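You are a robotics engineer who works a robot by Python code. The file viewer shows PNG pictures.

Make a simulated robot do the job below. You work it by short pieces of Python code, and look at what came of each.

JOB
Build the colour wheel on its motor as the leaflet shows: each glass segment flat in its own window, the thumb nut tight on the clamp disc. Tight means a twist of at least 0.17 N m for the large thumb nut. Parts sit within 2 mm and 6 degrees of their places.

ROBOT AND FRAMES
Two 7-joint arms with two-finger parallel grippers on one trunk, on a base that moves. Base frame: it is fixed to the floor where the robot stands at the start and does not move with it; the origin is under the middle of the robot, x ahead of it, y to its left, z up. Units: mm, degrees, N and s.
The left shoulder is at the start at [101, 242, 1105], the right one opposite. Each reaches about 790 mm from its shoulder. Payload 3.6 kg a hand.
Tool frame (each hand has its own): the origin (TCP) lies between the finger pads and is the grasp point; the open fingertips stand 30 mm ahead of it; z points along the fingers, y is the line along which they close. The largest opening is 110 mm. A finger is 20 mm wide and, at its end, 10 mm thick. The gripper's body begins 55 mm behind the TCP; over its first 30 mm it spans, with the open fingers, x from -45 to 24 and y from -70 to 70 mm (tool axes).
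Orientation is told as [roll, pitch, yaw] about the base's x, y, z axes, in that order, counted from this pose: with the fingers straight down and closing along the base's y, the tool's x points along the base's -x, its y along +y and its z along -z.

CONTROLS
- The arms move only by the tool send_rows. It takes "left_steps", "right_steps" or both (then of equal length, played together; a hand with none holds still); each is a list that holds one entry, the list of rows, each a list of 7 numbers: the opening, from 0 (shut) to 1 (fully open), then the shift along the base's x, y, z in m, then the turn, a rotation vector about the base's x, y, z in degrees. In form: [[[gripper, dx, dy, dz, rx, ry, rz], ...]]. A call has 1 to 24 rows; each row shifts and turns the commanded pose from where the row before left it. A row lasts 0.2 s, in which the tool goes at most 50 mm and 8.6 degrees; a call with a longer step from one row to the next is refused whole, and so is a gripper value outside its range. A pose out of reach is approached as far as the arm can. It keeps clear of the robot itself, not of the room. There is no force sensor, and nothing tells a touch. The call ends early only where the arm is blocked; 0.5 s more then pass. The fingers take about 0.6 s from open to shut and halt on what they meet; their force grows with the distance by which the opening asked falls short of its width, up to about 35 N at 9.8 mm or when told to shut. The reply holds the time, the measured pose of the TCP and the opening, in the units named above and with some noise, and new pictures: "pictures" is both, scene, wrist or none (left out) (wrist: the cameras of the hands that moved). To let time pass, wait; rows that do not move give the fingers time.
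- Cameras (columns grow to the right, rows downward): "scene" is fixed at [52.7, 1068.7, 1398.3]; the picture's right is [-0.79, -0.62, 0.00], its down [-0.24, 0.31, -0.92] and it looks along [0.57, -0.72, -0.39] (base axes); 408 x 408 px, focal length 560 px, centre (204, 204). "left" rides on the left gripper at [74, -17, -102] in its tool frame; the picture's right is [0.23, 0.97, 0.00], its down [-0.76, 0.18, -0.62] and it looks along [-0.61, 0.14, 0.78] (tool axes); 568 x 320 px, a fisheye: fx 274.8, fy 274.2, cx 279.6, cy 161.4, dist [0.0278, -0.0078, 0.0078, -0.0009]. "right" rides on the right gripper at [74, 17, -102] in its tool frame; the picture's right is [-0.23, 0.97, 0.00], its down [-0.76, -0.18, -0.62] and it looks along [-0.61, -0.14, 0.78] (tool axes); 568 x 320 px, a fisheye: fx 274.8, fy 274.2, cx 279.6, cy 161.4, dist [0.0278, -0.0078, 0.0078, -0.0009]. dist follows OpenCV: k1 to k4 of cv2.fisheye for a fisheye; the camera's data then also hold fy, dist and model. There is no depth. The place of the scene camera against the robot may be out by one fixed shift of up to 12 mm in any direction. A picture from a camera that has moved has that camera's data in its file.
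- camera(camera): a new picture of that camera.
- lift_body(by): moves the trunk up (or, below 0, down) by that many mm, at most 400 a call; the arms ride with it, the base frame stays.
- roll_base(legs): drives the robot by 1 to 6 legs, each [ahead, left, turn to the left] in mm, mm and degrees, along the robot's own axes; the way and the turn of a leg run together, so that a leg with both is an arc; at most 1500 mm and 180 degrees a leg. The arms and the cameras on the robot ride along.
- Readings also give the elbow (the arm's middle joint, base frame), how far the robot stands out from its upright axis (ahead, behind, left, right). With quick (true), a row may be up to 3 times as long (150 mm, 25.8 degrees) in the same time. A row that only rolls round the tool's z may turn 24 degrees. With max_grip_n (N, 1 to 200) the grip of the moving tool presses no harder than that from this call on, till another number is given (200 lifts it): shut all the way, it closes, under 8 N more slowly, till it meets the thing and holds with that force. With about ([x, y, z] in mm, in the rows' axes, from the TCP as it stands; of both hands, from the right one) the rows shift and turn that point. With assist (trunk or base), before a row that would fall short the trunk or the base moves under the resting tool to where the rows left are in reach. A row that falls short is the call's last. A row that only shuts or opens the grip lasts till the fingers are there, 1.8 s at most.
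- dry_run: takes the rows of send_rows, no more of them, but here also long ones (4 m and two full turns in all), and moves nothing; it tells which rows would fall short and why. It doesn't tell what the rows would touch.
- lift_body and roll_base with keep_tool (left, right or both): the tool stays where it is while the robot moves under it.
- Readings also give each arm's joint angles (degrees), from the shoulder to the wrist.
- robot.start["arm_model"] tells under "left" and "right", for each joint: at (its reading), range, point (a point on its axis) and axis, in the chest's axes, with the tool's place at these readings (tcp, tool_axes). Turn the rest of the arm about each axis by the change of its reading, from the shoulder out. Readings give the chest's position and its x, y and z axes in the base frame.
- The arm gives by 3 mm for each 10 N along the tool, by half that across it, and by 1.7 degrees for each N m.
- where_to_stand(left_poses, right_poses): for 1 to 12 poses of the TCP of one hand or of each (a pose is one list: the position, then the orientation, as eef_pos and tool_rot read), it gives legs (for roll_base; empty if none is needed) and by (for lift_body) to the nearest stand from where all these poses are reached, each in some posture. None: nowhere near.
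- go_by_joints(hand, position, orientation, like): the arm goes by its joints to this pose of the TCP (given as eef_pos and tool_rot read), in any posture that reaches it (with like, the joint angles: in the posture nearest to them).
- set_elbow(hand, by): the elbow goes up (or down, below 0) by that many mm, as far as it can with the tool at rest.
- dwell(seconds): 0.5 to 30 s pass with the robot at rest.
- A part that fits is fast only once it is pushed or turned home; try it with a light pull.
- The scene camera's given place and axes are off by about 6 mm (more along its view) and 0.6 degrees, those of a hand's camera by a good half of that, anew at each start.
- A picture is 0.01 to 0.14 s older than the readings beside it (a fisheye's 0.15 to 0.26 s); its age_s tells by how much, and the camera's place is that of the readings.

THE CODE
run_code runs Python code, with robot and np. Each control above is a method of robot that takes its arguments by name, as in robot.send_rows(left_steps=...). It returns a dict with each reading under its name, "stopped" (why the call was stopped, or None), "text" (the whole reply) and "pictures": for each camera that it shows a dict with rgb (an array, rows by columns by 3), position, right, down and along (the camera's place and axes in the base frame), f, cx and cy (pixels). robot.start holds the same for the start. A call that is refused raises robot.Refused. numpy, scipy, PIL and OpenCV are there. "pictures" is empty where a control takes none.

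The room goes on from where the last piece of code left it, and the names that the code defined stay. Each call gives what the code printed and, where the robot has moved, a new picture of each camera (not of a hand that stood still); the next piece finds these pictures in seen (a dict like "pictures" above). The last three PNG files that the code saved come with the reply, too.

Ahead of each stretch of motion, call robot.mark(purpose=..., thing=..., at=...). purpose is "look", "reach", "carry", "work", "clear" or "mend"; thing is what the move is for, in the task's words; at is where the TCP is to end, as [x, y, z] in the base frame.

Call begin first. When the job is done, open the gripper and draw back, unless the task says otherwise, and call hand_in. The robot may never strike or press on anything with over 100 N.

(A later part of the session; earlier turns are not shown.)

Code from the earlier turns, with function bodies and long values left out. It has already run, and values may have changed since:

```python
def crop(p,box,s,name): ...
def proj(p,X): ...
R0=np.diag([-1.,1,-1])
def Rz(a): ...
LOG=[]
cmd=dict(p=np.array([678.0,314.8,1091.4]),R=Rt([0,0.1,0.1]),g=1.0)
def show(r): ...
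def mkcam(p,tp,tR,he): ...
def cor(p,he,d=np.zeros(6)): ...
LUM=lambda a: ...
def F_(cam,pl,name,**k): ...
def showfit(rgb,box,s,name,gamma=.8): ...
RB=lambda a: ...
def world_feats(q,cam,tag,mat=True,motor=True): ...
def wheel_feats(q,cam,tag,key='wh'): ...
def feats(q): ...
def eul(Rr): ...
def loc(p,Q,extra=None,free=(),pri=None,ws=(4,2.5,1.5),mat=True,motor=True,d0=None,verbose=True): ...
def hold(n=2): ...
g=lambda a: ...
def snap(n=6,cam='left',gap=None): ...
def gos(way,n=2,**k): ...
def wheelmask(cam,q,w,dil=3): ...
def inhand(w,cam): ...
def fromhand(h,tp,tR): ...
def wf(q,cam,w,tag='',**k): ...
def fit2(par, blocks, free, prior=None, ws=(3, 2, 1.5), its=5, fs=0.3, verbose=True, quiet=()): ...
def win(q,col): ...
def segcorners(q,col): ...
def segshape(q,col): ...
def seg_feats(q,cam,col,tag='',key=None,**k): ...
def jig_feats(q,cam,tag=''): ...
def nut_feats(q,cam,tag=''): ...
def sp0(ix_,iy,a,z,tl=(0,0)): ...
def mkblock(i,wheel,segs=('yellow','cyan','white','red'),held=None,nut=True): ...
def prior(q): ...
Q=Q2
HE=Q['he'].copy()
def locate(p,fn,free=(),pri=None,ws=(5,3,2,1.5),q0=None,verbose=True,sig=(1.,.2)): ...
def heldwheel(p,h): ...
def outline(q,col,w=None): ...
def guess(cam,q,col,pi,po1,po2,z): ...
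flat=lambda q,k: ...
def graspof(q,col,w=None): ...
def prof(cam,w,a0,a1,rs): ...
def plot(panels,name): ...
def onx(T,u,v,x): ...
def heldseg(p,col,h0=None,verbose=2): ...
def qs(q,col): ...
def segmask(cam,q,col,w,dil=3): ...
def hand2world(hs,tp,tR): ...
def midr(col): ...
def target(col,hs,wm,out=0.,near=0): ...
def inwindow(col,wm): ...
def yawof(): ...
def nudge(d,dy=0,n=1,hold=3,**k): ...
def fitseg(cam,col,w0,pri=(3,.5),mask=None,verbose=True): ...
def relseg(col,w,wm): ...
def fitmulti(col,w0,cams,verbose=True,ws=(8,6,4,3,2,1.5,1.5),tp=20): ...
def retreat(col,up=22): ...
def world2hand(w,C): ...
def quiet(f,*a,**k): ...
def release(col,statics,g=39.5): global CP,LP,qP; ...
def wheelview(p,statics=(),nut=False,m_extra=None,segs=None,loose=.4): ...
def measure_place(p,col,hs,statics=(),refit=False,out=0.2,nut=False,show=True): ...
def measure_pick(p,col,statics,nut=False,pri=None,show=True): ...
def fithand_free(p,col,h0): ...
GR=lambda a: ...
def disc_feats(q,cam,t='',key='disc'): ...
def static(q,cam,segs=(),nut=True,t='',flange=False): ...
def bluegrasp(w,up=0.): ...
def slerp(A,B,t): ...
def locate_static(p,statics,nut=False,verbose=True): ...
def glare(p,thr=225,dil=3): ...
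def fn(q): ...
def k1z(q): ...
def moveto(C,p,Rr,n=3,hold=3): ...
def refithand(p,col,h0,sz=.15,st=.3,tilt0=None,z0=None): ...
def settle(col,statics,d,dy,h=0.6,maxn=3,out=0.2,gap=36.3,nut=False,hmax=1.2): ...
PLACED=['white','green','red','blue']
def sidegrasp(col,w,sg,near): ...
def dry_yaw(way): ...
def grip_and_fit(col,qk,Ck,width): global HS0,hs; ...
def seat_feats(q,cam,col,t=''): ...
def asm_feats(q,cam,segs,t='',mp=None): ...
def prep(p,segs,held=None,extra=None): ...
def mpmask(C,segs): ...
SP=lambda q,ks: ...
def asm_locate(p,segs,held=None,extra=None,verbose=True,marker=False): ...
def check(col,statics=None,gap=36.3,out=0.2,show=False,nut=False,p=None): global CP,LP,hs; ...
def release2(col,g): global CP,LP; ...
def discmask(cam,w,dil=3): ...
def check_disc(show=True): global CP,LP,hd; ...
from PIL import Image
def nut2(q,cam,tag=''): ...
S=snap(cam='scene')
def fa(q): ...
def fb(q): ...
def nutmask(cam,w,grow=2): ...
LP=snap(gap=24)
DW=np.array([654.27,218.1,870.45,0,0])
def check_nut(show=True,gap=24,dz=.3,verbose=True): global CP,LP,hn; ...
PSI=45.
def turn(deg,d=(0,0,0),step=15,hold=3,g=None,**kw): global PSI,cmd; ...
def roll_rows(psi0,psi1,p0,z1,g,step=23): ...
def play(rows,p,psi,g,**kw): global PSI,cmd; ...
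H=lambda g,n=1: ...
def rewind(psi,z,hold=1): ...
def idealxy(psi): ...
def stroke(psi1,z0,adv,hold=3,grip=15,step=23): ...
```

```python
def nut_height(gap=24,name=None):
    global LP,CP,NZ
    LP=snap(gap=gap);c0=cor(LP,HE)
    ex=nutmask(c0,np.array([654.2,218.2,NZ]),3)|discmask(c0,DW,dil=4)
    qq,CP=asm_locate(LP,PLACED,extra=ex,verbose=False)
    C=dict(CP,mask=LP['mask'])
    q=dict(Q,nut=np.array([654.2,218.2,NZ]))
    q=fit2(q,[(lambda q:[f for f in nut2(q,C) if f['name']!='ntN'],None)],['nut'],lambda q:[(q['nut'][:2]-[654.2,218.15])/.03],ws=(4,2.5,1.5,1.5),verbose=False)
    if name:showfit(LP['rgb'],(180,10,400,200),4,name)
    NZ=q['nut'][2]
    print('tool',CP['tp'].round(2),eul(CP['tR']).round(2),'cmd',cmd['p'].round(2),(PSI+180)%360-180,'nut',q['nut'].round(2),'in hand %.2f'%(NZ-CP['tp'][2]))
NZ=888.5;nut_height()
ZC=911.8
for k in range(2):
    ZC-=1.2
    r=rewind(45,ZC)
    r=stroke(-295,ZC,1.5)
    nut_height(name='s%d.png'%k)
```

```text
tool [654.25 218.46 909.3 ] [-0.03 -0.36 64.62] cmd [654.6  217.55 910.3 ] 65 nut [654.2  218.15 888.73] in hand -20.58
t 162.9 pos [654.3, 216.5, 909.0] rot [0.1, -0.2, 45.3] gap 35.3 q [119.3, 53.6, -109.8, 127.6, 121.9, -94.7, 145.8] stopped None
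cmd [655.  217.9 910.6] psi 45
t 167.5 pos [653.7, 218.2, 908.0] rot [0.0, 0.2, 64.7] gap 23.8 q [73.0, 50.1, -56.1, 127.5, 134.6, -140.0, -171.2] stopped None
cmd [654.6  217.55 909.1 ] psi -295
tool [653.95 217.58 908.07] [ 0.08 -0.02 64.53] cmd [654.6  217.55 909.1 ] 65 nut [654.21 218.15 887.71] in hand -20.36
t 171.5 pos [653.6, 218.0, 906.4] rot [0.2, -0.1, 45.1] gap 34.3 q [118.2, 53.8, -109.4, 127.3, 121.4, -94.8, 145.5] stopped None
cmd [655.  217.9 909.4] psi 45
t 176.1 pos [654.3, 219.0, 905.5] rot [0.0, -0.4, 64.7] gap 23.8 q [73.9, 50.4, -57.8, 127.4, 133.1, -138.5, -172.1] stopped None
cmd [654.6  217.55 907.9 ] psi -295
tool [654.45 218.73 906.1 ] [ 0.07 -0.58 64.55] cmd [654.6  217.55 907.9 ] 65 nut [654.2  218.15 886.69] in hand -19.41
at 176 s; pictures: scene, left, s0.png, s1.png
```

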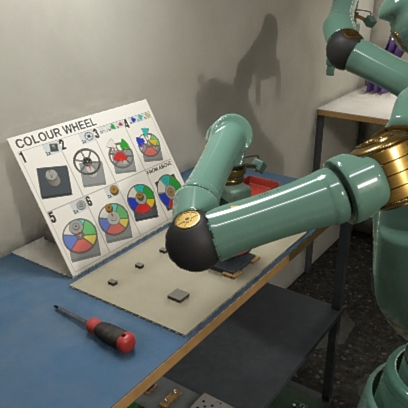

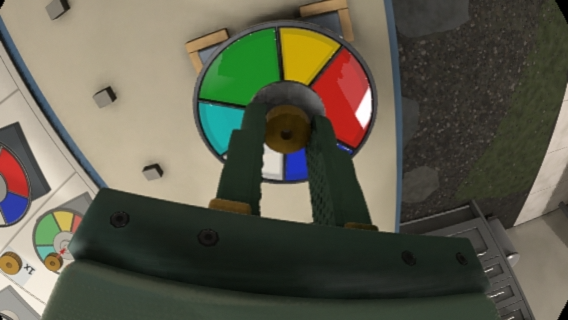

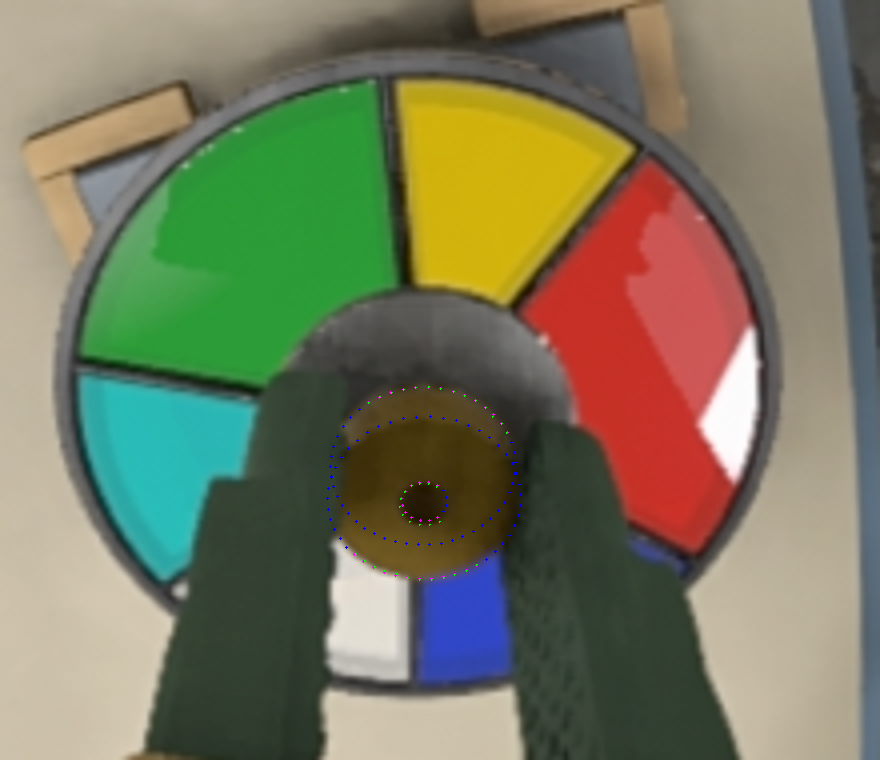

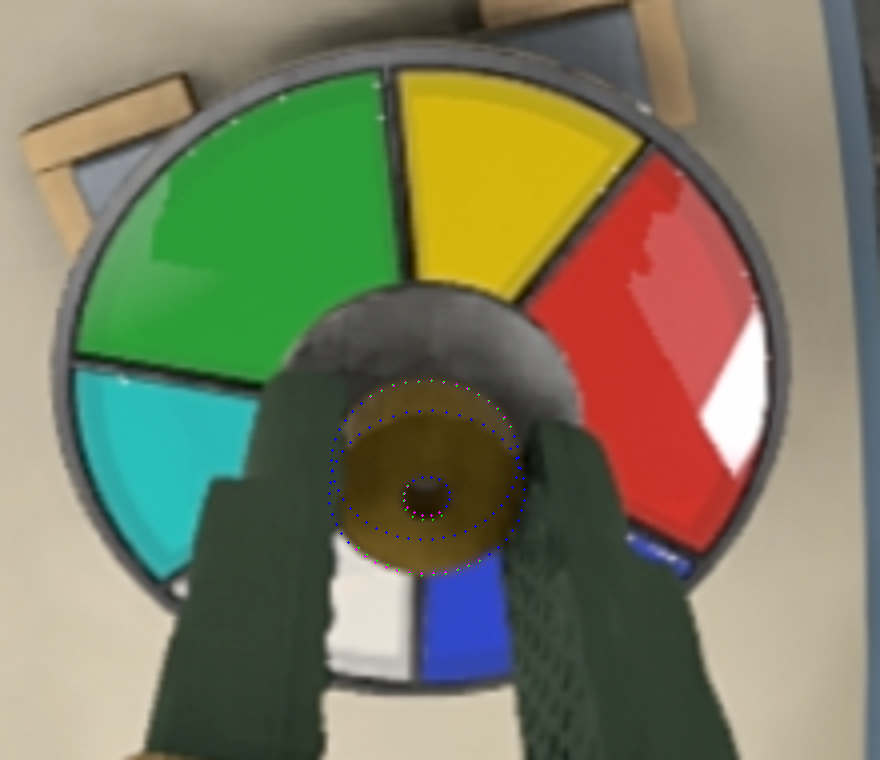

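```python
for k in range(3):
    z0=NZ;ZC=NZ+23.0
    r=rewind(45,ZC)
    r=stroke(-295,ZC,1.2)
    NZ-=1;nut_height(name='s%d.png'%k)
    print('gain %.2f'%(z0-NZ))
    if z0-NZ<.6 or abs(eul(CP['tR'])[2]-64.55)>.3:break
```

```text
t 180.0 pos [653.6, 218.5, 907.2] rot [0.1, 0.0, 45.3] gap 34.9 q [119.3, 53.7, -110.5, 127.5, 121.5, -94.0, 145.2] stopped None
cmd [655.   217.9  909.69] psi 45
t 184.6 pos [654.1, 216.7, 906.1] rot [0.0, -0.2, 65.1] gap 23.9 q [74.0, 50.5, -58.1, 127.4, 132.6, -137.6, -172.4] stopped None
cmd [654.6  217.55 908.49] psi -295
tool [653.9  217.1  906.26] [ 0.1  -0.27 65.01] cmd [654.6  217.55 908.49] 65 nut [654.21 218.15 886.31] in hand -19.96
gain 0.38
at 185 s; pictures: scene, s0.png
```

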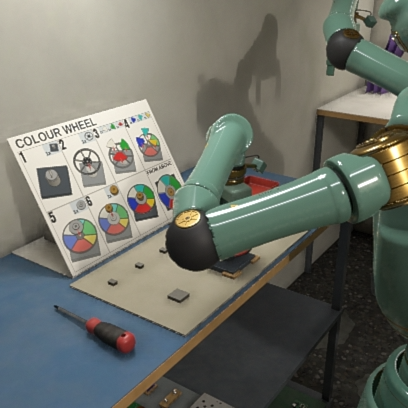

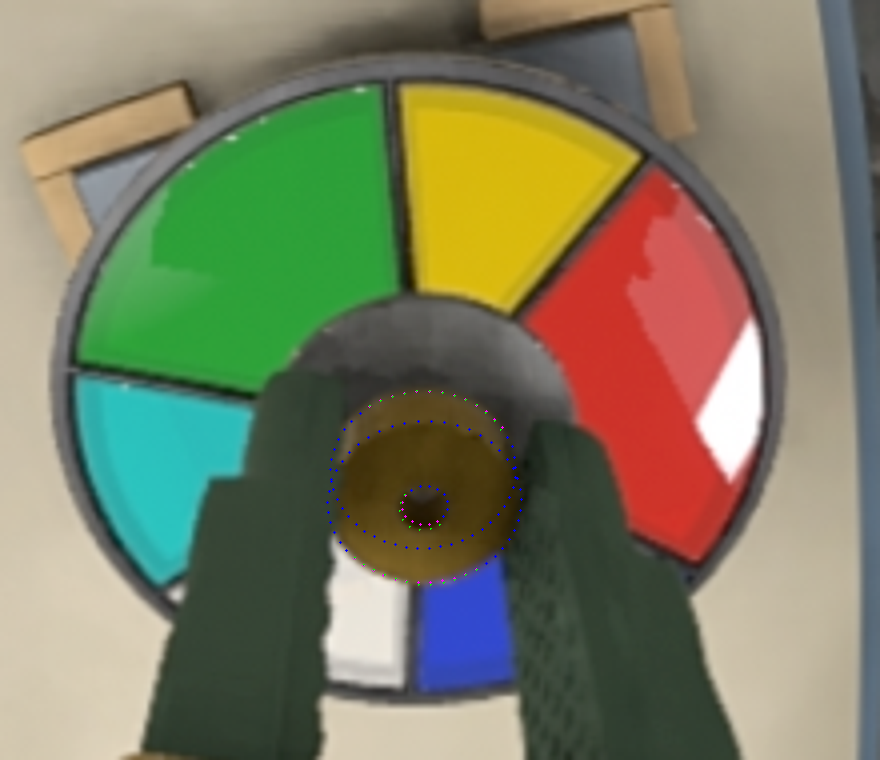

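```python
print(len(LOG))
crop(LP,(0,230,90,310),10,'a.png')
# leaflet inset from the sharpest stored view
best=[]
for i,p in enumerate(LOG):
    c=cor(p,HE);print(i,c['tp'].round(0),round(eul(c['tR'])[2]),end=' | ')
R_=robot.camera(camera='right')['pictures']['right']
crop(R_,(0,0,568,320),2,'b.png')
crop(S,(105,165,130,205),20,'c.png')
```

```text
99
0 [ 677.  314. 1091.] 0 | 1 [622. 343. 987.] -12 | 2 [630. 339. 887.] -17 | 3 [630. 337. 859.] -17 | 4 [629. 337. 859.] -17 | 5 [606. 216. 942.] -89 | 6 [605. 215. 909.] -90 | 7 [605. 218. 907.] -90 | 8 [604. 219. 901.] -89 | 9 [604. 218. 888.] -89 | 10 [639. 201. 935.] -90 | 11 [731.  55. 865.] -91 | 12 [782.  72. 858.] -89 | 13 [782.  75. 855.] -88 | 14 [782.  75. 855.] -88 | 15 [783.  74. 856.] -88 | 16 [779.  81. 890.] -92 | 17 [677. 245. 916.] 141 | 18 [678. 243. 901.] 141 | 19 [675. 242. 897.] 142 | 20 [675. 242. 897.] 142 | 21 [677. 242. 898.] 142 | 22 [677. 243. 897.] 141 | 23 [784. 429. 873.] -176 | 24 [783. 428. 863.] -177 | 25 [782. 427. 864.] -177 | 26 [672. 191. 916.] -150 | 27 [671. 190. 901.] -151 | 28 [670. 192. 898.] -151 | 29 [670. 190. 899.] -151 | 30 [621.  20. 867.] -71 | 31 [621.  22. 857.] -71 | 32 [621.  20. 857.] -71 | 33 [621.  20. 857.] -71 | 34 [616.  54. 869.] -77 | 35 [617.  56. 858.] -75 | 36 [615.  59. 857.] -75 | 37 [614.  59. 857.] -75 | 38 [615.  64. 881.] -75 | 39 [622. 212. 917.] -89 | 40 [620. 215. 900.] -89 | 41 [623. 214. 898.] -89 | 42 [623. 213. 899.] -89 | 43 [621. 213. 899.] -89 | 44 [779.  20. 875.] 1 | 45 [784.  21. 863.] 1 | 46 [785.  19. 863.] 1 | 47 [640. 245. 902.] -102 | 48 [640. 245. 902.] -102 | 49 [639. 248. 900.] -102 | 50 [638. 246. 897.] -103 | 51 [638. 247. 899.] -103 | 52 [638. 247. 899.] -103 | 53 [638. 247. 899.] -103 | 54 [638. 248. 919.] -103 | 55 [761. 139. 866.]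 -83 | 56 [761. 140. 855.] -83 | 57 [761. 140. 856.] -83 | 58 [693. 214. 901.] 23 | 59 [694. 214. 899.] 23 | 60 [694. 216. 898.] 23 | 61 [694. 214. 899.] 23 | 62 [694. 214. 899.] 23 | 63 [693. 215. 921.] 23 | 64 [774. 243. 865.] 63 | 65 [779. 244. 855.] 63 | 66 [777. 243. 856.] 63 | 67 [777. 244. 856.] 63 | 68 [638. 180. 902.] -136 | 69 [639. 179. 898.] -137 | 70 [638. 180. 897.] -137 | 71 [638. 181. 899.] -136 | 72 [638. 181. 899.] -136 | 73 [638. 180. 900.] -137 | 74 [637. 180. 920.] -136 | 75 [657.  89. 873.] -112 | 76 [659.  94. 867.] -112 | 77 [659.  93. 867.] -112 | 78 [654. 219. 917.] -80 | 79 [654. 219. 909.] -80 | 80 [654. 219. 909.] -80 | 81 [654. 219. 900.] -80 | 82 [813. 314. 887.] 0 | 83 [814. 313. 858.] 0 | 84 [812. 311. 861.] 0 | 85 [653. 220. 916.] 45 | 86 [653. 220. 916.] 45 | 87 [655. 217. 912.] 45 | 88 [655. 217. 912.] 45 | 89 [655. 218. 911.] -45 | 90 [653. 218. 911.] -165 | 91 [656. 218. 911.] 60 | 92 [655. 218. 911.] 60 | 93 [655. 219. 911.] 45 | 94 [654. 218. 909.] 65 | 95 [654. 218. 909.] 65 | 96 [655. 217. 908.] 65 | 97 [655. 219. 907.] 65 | 98 [654. 217. 907.] 65 |
at 185 s; pictures: a.png, b.png, c.png
```

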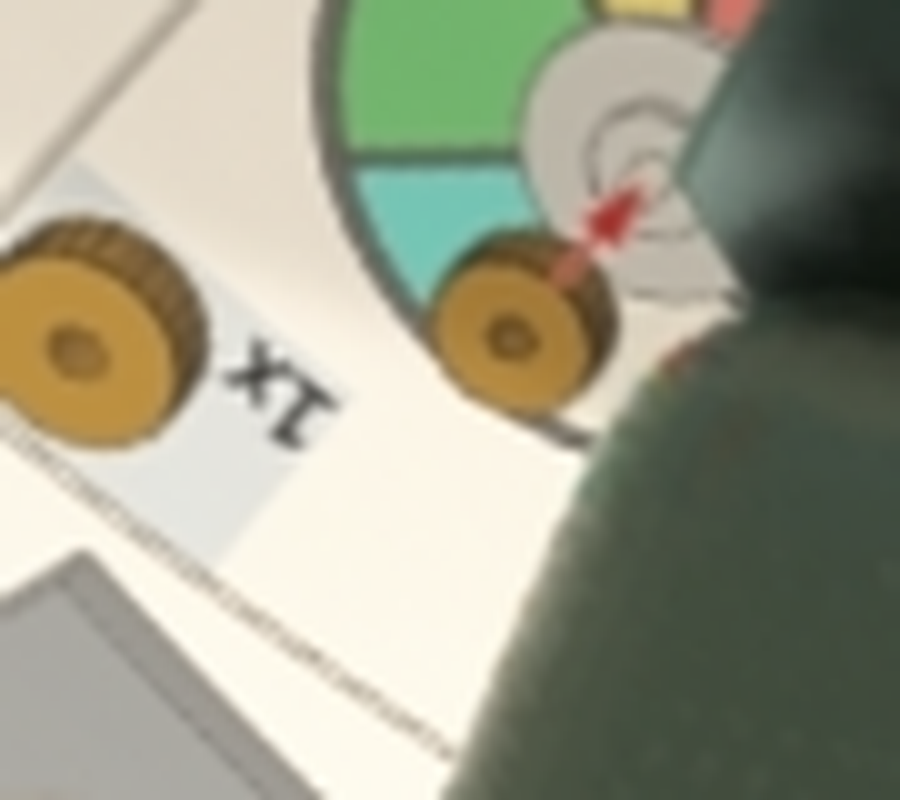

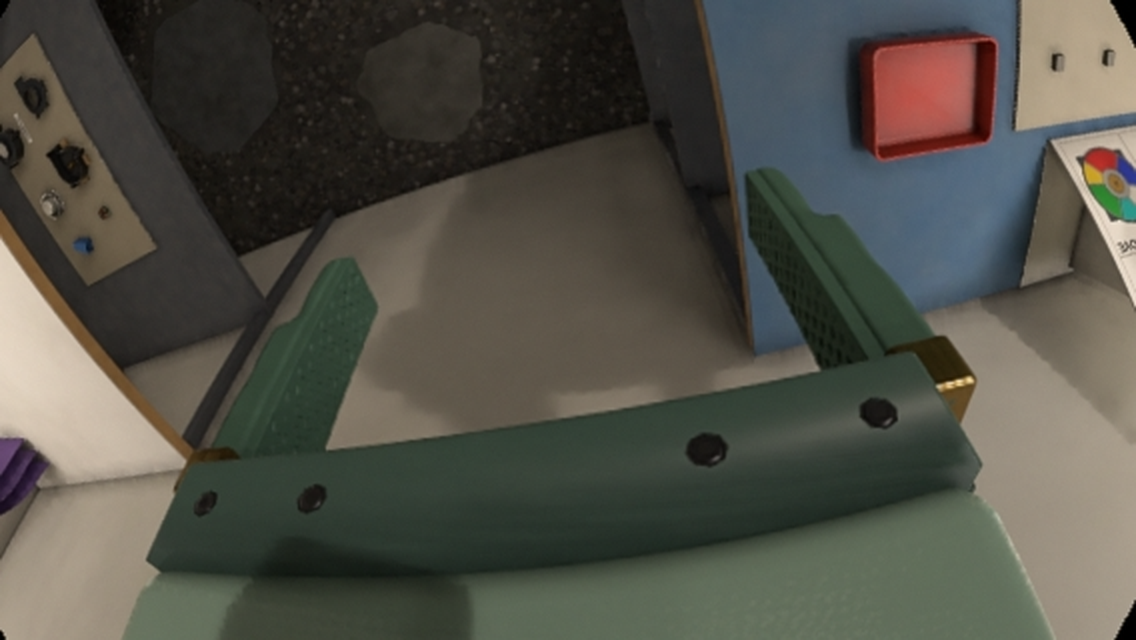

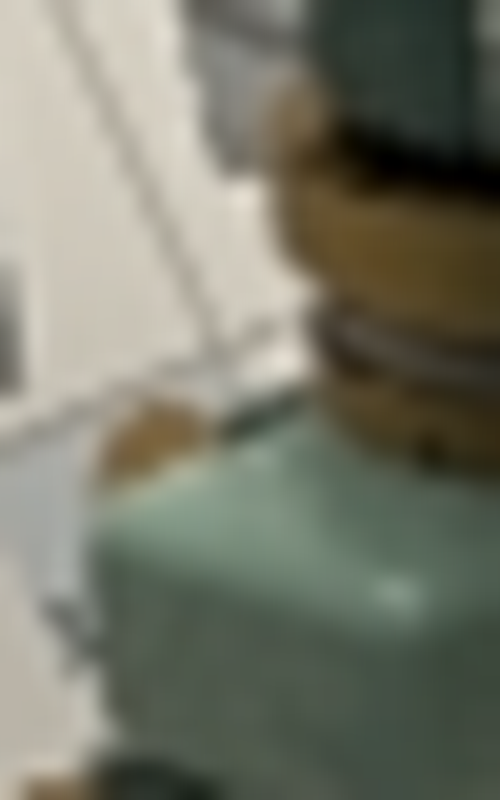

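```python
S=snap(cam='scene');crop(S,(100,225,200,310),8,'c.png')
def yawread(n=12):
    return np.mean([eul(cor(robot.camera(camera='left')['pictures']['left'],HE)['tR'])[2] for i in range(n)])
print('yaw before',yawread())
robot.mark(purpose='work',thing='large thumb nut',at=[654.3,218.1,906.3])
r=play(H(0,2)+[[0,0,0,0,0,0,-2]]*5+H(0,4),cmd['p'],PSI-10,0,max_grip_n=25)
print(r['text'].split('left joints allow')[1].split('\n')[0])
print('yaw',yawread());nut_height(name='s0.png')
```

```text
yaw before 65.20054278159908
t 186.9 pos [654.7, 218.0, 905.9] rot [0.1, -0.1, 55.0] gap 23.6 q [66.7, 47.1, -48.9, 127.3, 140.3, -151.1, -173.5] stopped None
cmd [654.6  217.55 908.49] psi -305
 a turn about the tool's z of: [10.0, -360.0]
yaw 55.08721583496165
tool [654.12 217.63 906.13] [ 0.27 -0.24 54.85] cmd [654.6  217.55 908.49] 55 nut [654.21 218.14 886.26] in hand -19.86
at 187 s; pictures: scene, left, c.png, s0.png
```

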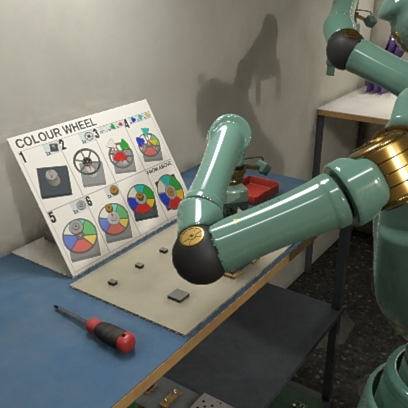

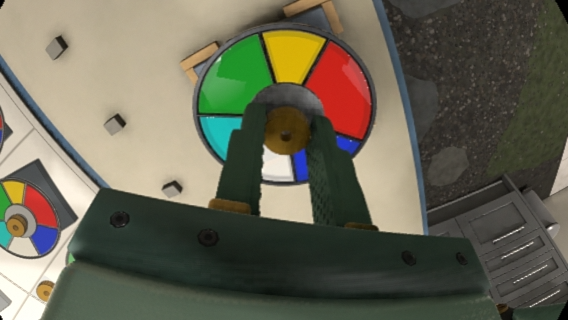

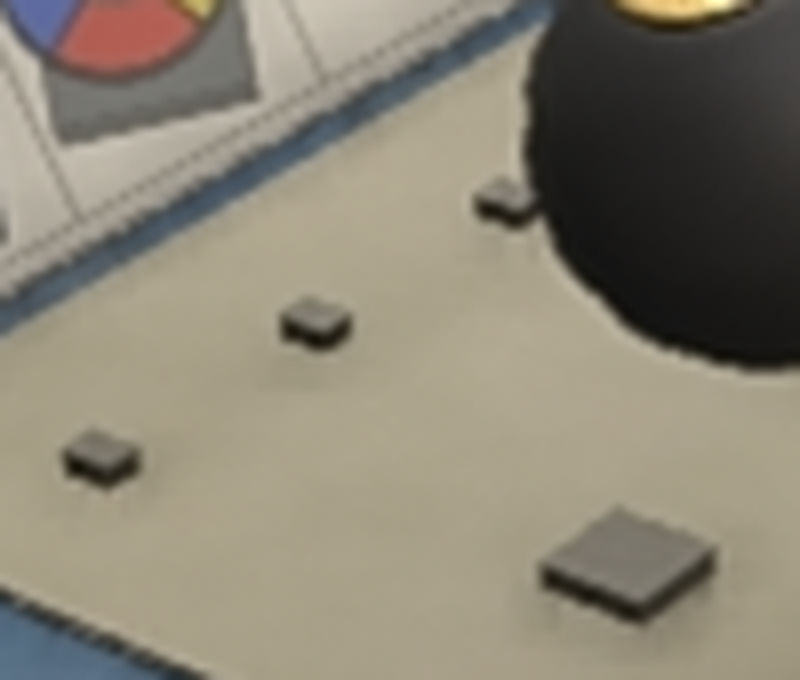

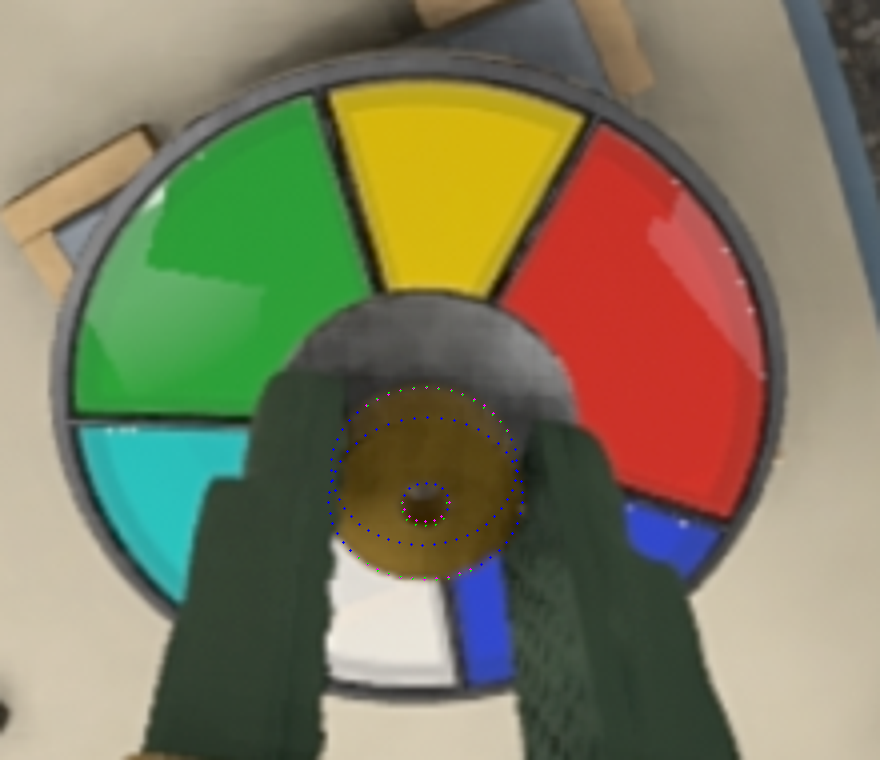

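```python
import cv2
def borecrop(p,s=14,h=12):
    c_=mkcam(p,np.zeros(3),R0,HE);q=dict(Q,nut=np.array([0,0,-20.3]))
    q=fit2(q,[(lambda q:[f for f in nut2(q,c_) if f['name'] in('ntF','nb')],None)],['nut'],lambda q:[[(q['nut'][2]+20.3)/.05],q['nut'][:2]/1.5],ws=(4,2.5,1.5,1.5),verbose=False)
    xs=np.linspace(-5,5,240);X,Y=np.meshgrid(xs,xs,indexing='ij')
    P=q['nut']+np.stack([X,Y,0*X],-1).reshape(-1,3)
    uv=proj(c_,P).reshape(240,240,2).astype(np.float32)
    im=cv2.remap(p['rgb'].astype(np.float32),uv[...,0],uv[...,1],cv2.INTER_CUBIC)
    return im,q['nut']
ims=[]
for i in range(94,len(LOG)):
    im,n=borecrop(LOG[i]);print(i,n.round(2));ims.append(im)
A=np.concatenate(ims,1);B=np.repeat(A[...,2:3],3,2)
Image.fromarray(np.clip(np.concatenate([A*2.4,B*5],0),0,255).astype(np.uint8)).save('a.png')
for im in ims:print(im[:,100:140,2].mean(1)[30:200:8].round(0).astype(int))
```

```text
94 [ -0.61  -0.06 -20.31]
95 [ -0.6   -0.06 -20.31]
96 [  0.56  -0.04 -20.3 ]
97 [ -0.45   0.15 -20.3 ]
98 [  1.13   0.1  -20.3 ]
99 [  0.6   0.  -20.3]
[11  9  6  2  0  1  2  3  4  4  3  3  3  3  3  3  2  2  0  0 -1  0]
[11  9  5  2  0  0  1  3  4  3  3  3  3  3  2  2  2  2  0  0 -1  0]
[ 8  8  8  4  1  0  0  1  2  3  3  3  2  2  2  3  2  1  0  0 -1  0]
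[ 9 11 14 17 21 24 27 26 21 15 10  6  4  2  3  3  2  1  1  0  0 -1]
[ 9 11 15 19 23 25 25 23 20 15 10  7  3  2  2  2  2  1  0  0 -1  0]
[13 17 22 28 33 36 36 35 31 27 19 10  5  4  3  4  3  3  1  0 -1  1]
at 187 s; pictures: a.png
```

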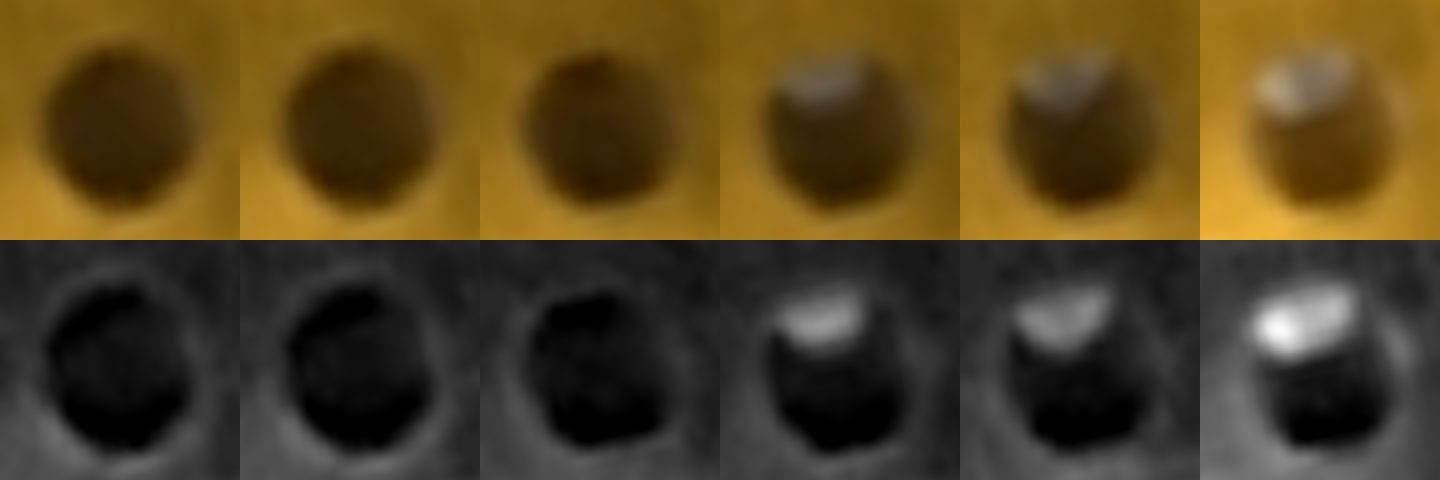

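```python
def nutfit(p):
    c_=mkcam(p,np.zeros(3),R0,HE);q=dict(Q,nut=np.array([0,0,-20.3]))
    q=fit2(q,[(lambda q:[f for f in nut2(q,c_) if f['name'] in('ntF','nb','nh')],None)],['nut'],lambda q:[[(q['nut'][2]+20.3)/.05],q['nut'][:2]/1.5],ws=(4,2.5,1.5,1.5),verbose=False)
    return c_,q['nut']
def unwrap(p):
    c_,n=nutfit(p)
    th=np.radians(np.linspace(110,250,841));zs=np.linspace(-8,0,48)
    Z,T=np.meshgrid(zs,th,indexing='ij')
    P=n+np.stack([12.5*np.cos(T),12.5*np.sin(T),Z],-1).reshape(-1,3)
    uv=proj(c_,P).reshape(*Z.shape,2).astype(np.float32)
    im=cv2.remap(p['rgb'].astype(np.float32)[...,:2].mean(2),uv[...,0],uv[...,1],cv2.INTER_CUBIC)
    return im
from scipy.ndimage import gaussian_filter1d as g1,gaussian_filter as g2
rows=[]
for i in (83,84,93,94,96,97,98,99):
    im=unwrap(LOG[i]);d=im/g1(im,40,axis=1)-1
    rows+= [np.clip(128+d*900,0,255),np.zeros((4,841))]
Image.fromarray(np.concatenate(rows).astype(np.uint8)).resize((1262,832)).save('a.png')
P2=snap(n=24,gap=24)
ims=[]
for p in (LOG[97],LOG[98],P2):
    a=p['rgb'][98:162,255:319].astype(np.float32)[...,:2].mean(2);d=a/g2(a,3)-1
    ims.append(cv2.resize(np.clip(128+d*1000,0,255),None,fx=7,fy=7,interpolation=cv2.INTER_CUBIC))
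Image.fromarray(np.clip(np.concatenate(ims,1),0,255).astype(np.uint8)).save('b.png')
```

```text
at 187 s; pictures: a.png, b.png
```

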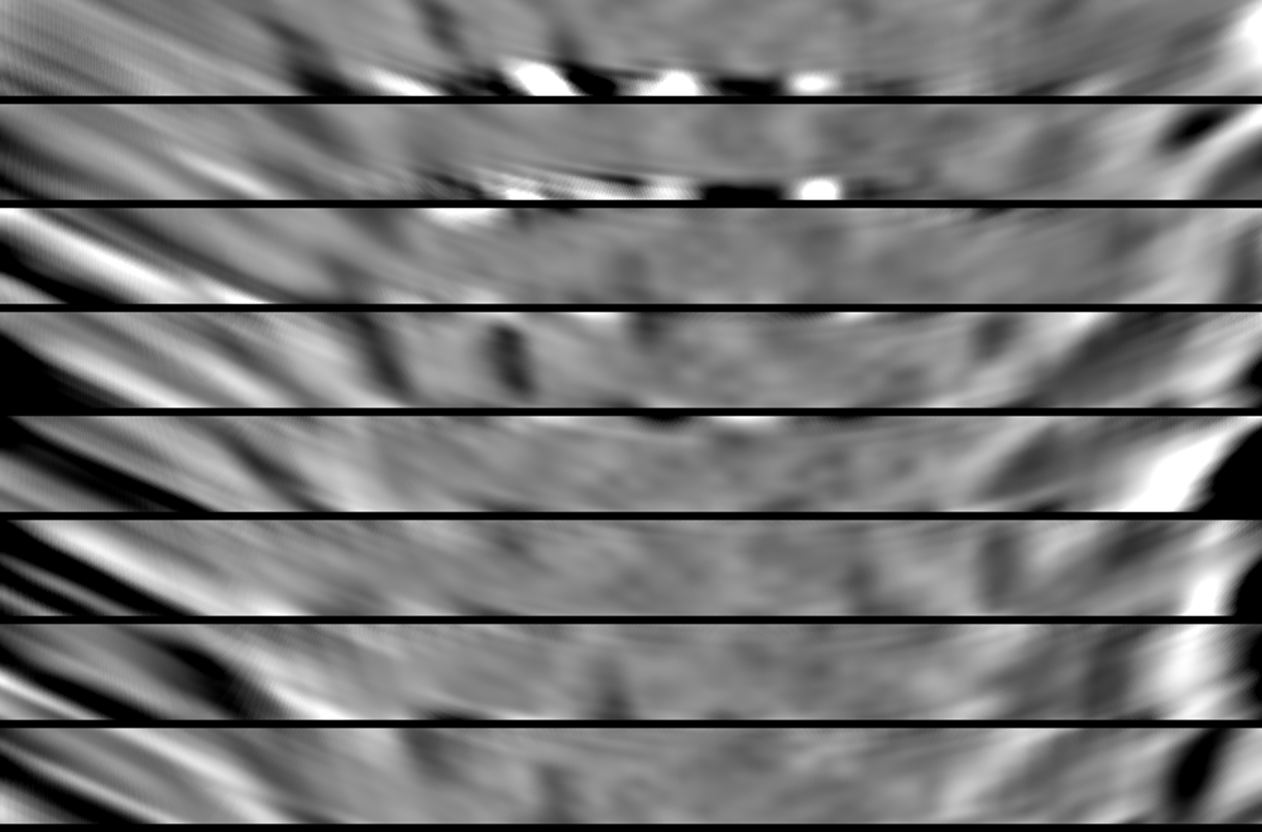

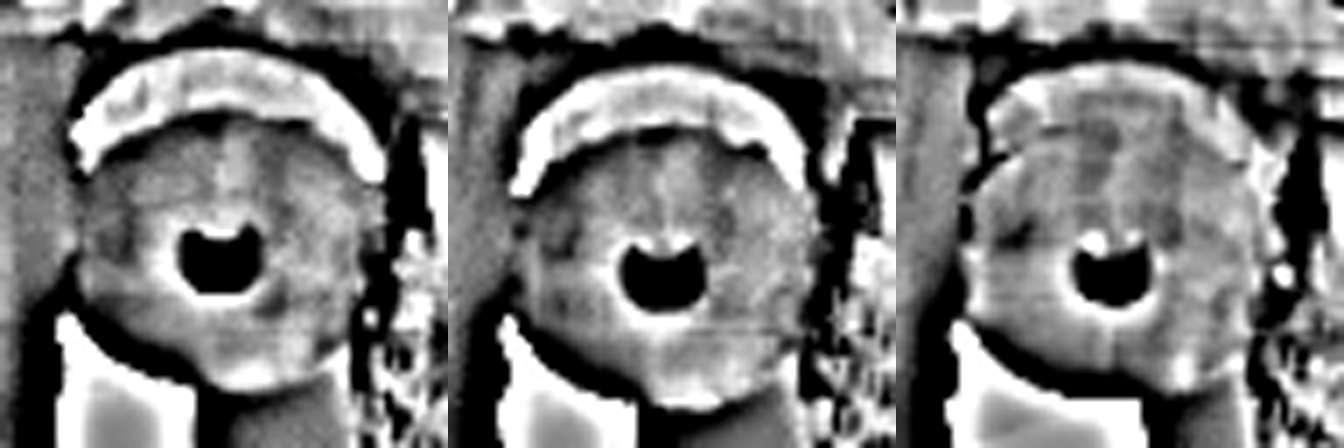

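```python
y0=yawread();nut_height();v0=eul(CP['tR'])[2]
r=play(H(35)+H(35,2),cmd['p'],PSI,35)
y1=yawread();nut_height(gap=35,name='s0.png');v1=eul(CP['tR'])[2]
print('spring back reading %.2f vision %.2f'%(y1-y0,v1-v0))
rows,p=roll_rows(PSI,-55,cmd['p'],907.6,35)
r=play(rows+H(35,3),p,-55,35)
nut_height(gap=35,name='s1.png');print(yawread())
S=snap(n=16,cam='scene');crop(S,(195,220,260,275),16,'c.png')
```

```text
tool [654.1  217.63 906.13] [ 0.25 -0.25 54.84] cmd [654.6  217.55 908.49] 55 nut [654.21 218.15 886.27] in hand -19.86
t 187.9 pos [654.6, 218.1, 905.6] rot [0.1, 0.0, 55.0] gap 34.6 q [66.6, 47.0, -48.9, 127.2, 140.2, -151.1, -173.6] stopped None
cmd [654.6  217.55 908.49] psi -305
tool [654.81 217.62 905.62] [ 0.28 -0.21 54.79] cmd [654.6  217.55 908.49] 55 nut [654.21 218.15 886.24] in hand -19.38
spring back reading -0.10 vision -0.05
t 190.8 pos [653.6, 219.1, 904.3] rot [0.0, 0.0, -55.0] gap 34.6 q [101.2, 55.7, -89.9, 127.6, 123.1, -108.7, 51.7] stopped None
cmd [654.78 218.72 907.6 ] psi -55
tool [654.09 218.21 904.4 ] [ -0.19  -0.02 -55.  ] cmd [654.78 218.72 907.6 ] -55 nut [654.21 218.18 887.07] in hand -17.33
-55.03225959099709
at 191 s; pictures: scene, left, s0.png, s1.png, c.png
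```

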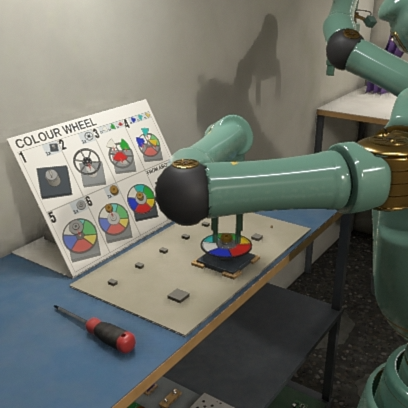

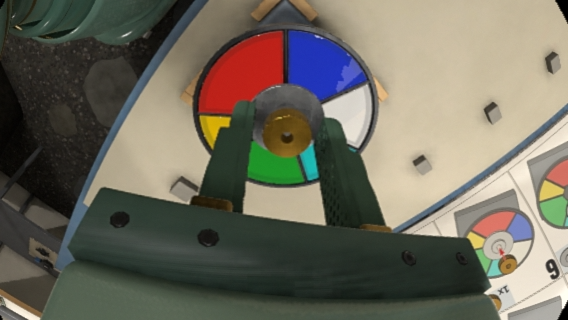

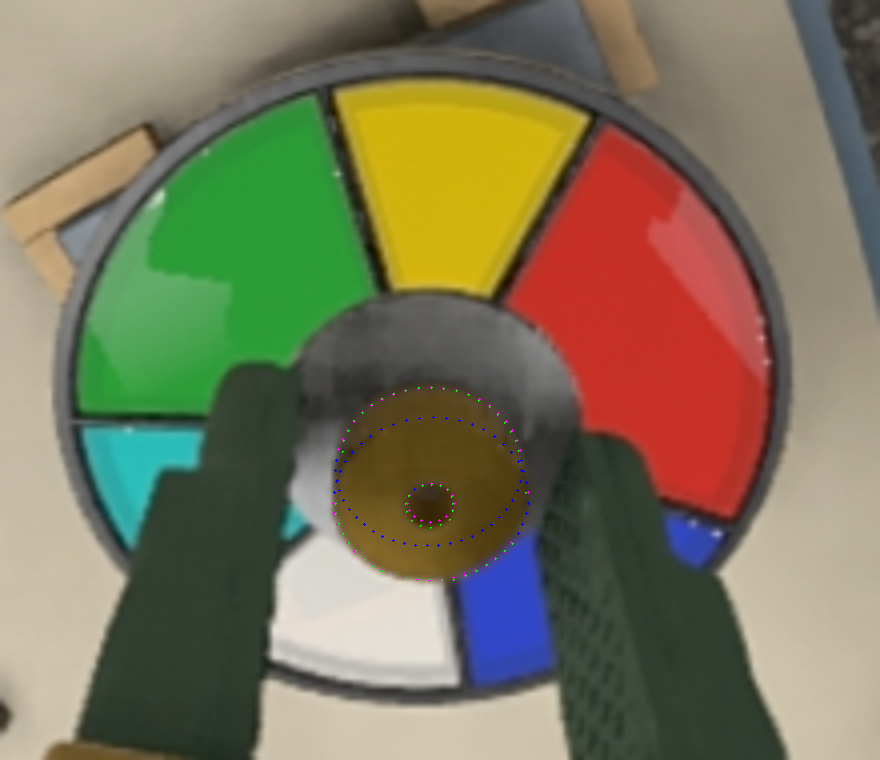

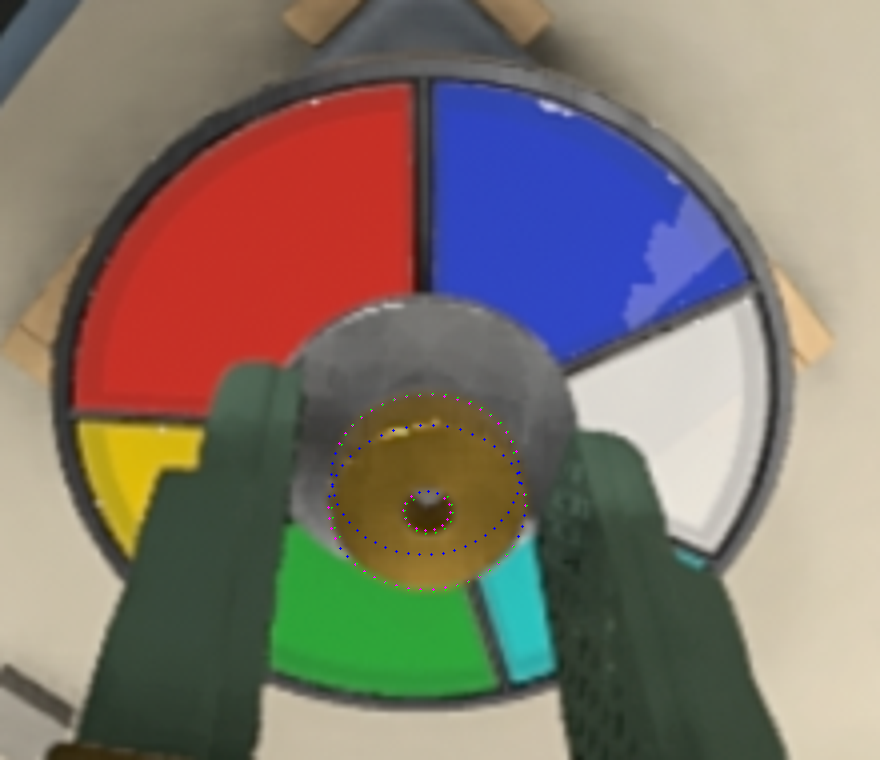

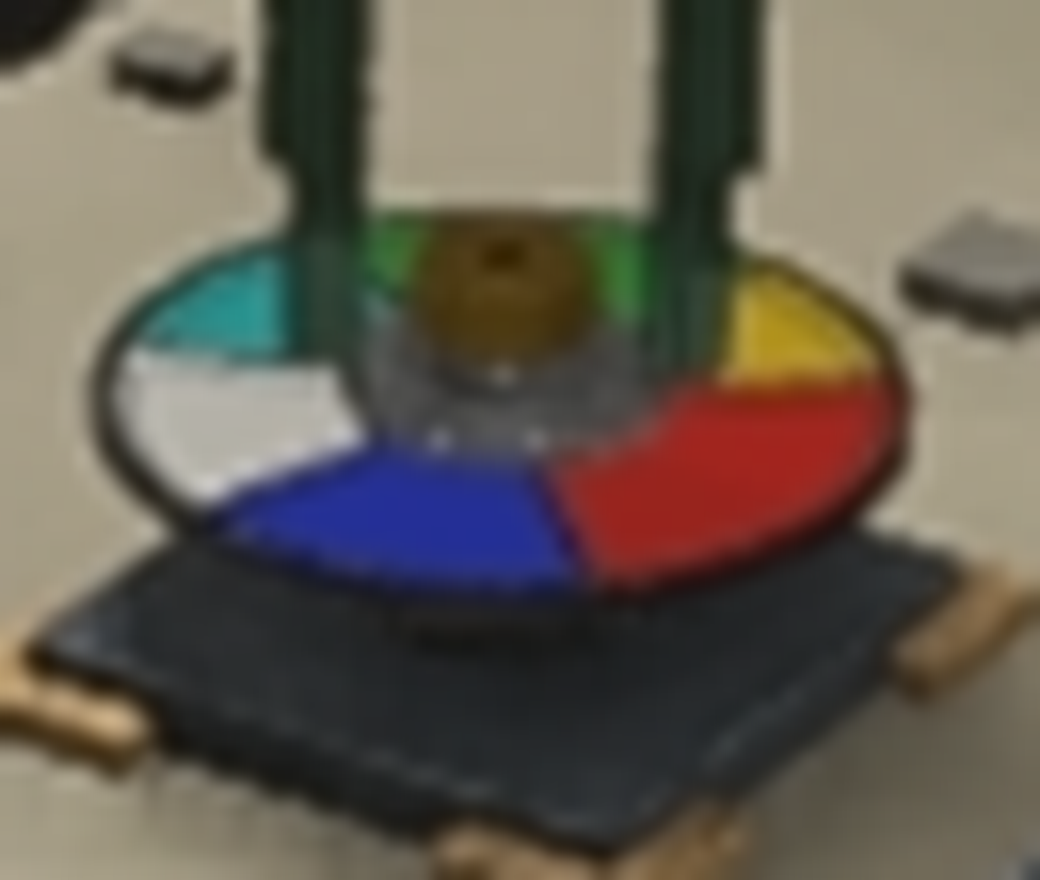

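```python
robot.mark(purpose='work',thing='large thumb nut',at=[654.2,218.1,904.4])
r=play(H(0)+[[0,0,0,0,0,0,-6]]*5,cmd['p'],PSI-30,0,max_grip_n=200)
print('lag at once %.2f'%(r['left_tool_rot'][2]-PSI))
print('lag %.2f'%(yawread()-PSI));nut_height(name='s0.png')
```

```text
t 192.6 pos [654.1, 218.8, 904.5] rot [0.0, 0.2, -84.3] gap 23.1 q [97.8, 55.6, -85.9, 127.6, 123.9, -111.9, 24.1] stopped None
cmd [654.78 218.72 907.6 ] psi -85
lag at once 0.70
lag 0.77
tool [654.54 217.78 904.53] [ -0.21  -0.15 -82.18] cmd [654.78 218.72 907.6 ] -85 nut [654.21 218.16 886.25] in hand -18.28
at 193 s; pictures: scene, left, s0.png
```

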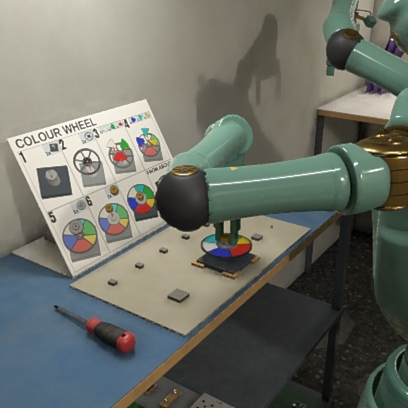

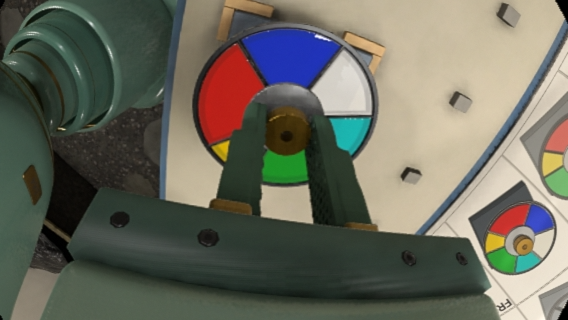

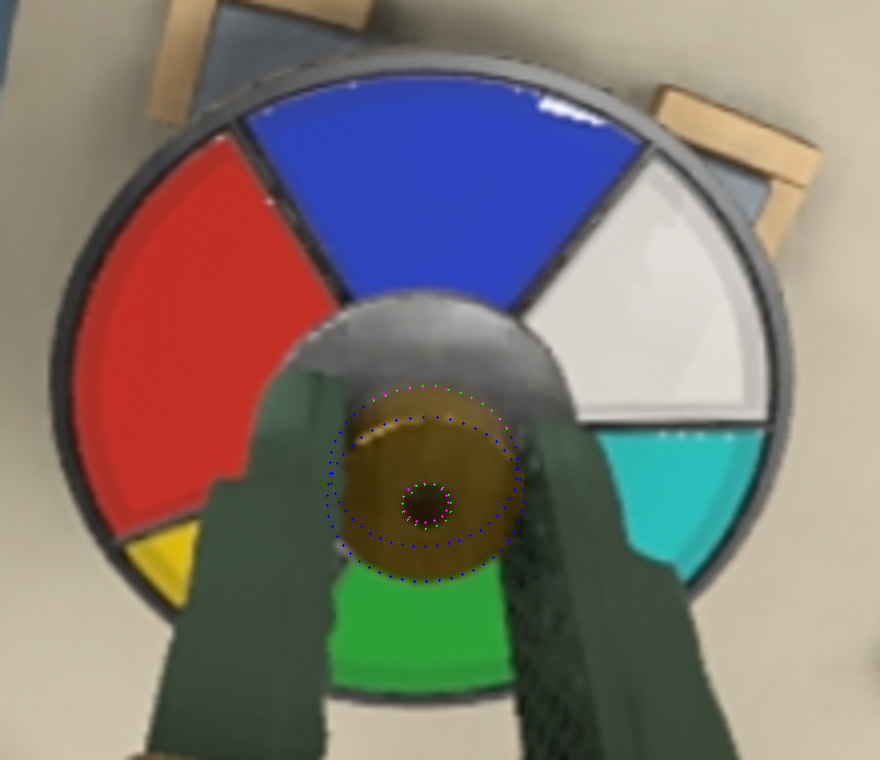

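```python
robot.mark(purpose='clear',thing='large thumb nut',at=[640,230,1010])
r=play(H(45)+H(45,1),cmd['p'],PSI,45)
print('lag after opening %.2f'%(yawread()-PSI))
r=gos([([654.8,218.7,945],cmd['R'],60),([640,230,1010],cmd['R'],80)],n=3)
LP=snap(n=12,gap=80);crop(LP,(0,0,568,320),2,'a.png')
S=snap(n=16,cam='scene');crop(S,(190,220,265,280),14,'c.png')
```

```text
t 193.5 pos [653.6, 219.0, 904.5] rot [-0.1, 0.2, -85.0] gap 45.4 q [97.7, 55.6, -85.8, 127.5, 123.9, -112.0, 23.5] stopped None
cmd [654.78 218.72 907.6 ] psi -85
lag after opening 0.21
t 194.9 pos [640.7, 227.5, 1009.0] rot [-0.1, 0.1, -85.0] gap 80.3 q [116.1, 57.4, -85.0, 127.7, 147.1, -121.5, 28.6] stopped None
cmd [ 640.  230. 1010.]
at 195 s; pictures: scene, left, a.png, c.png
```

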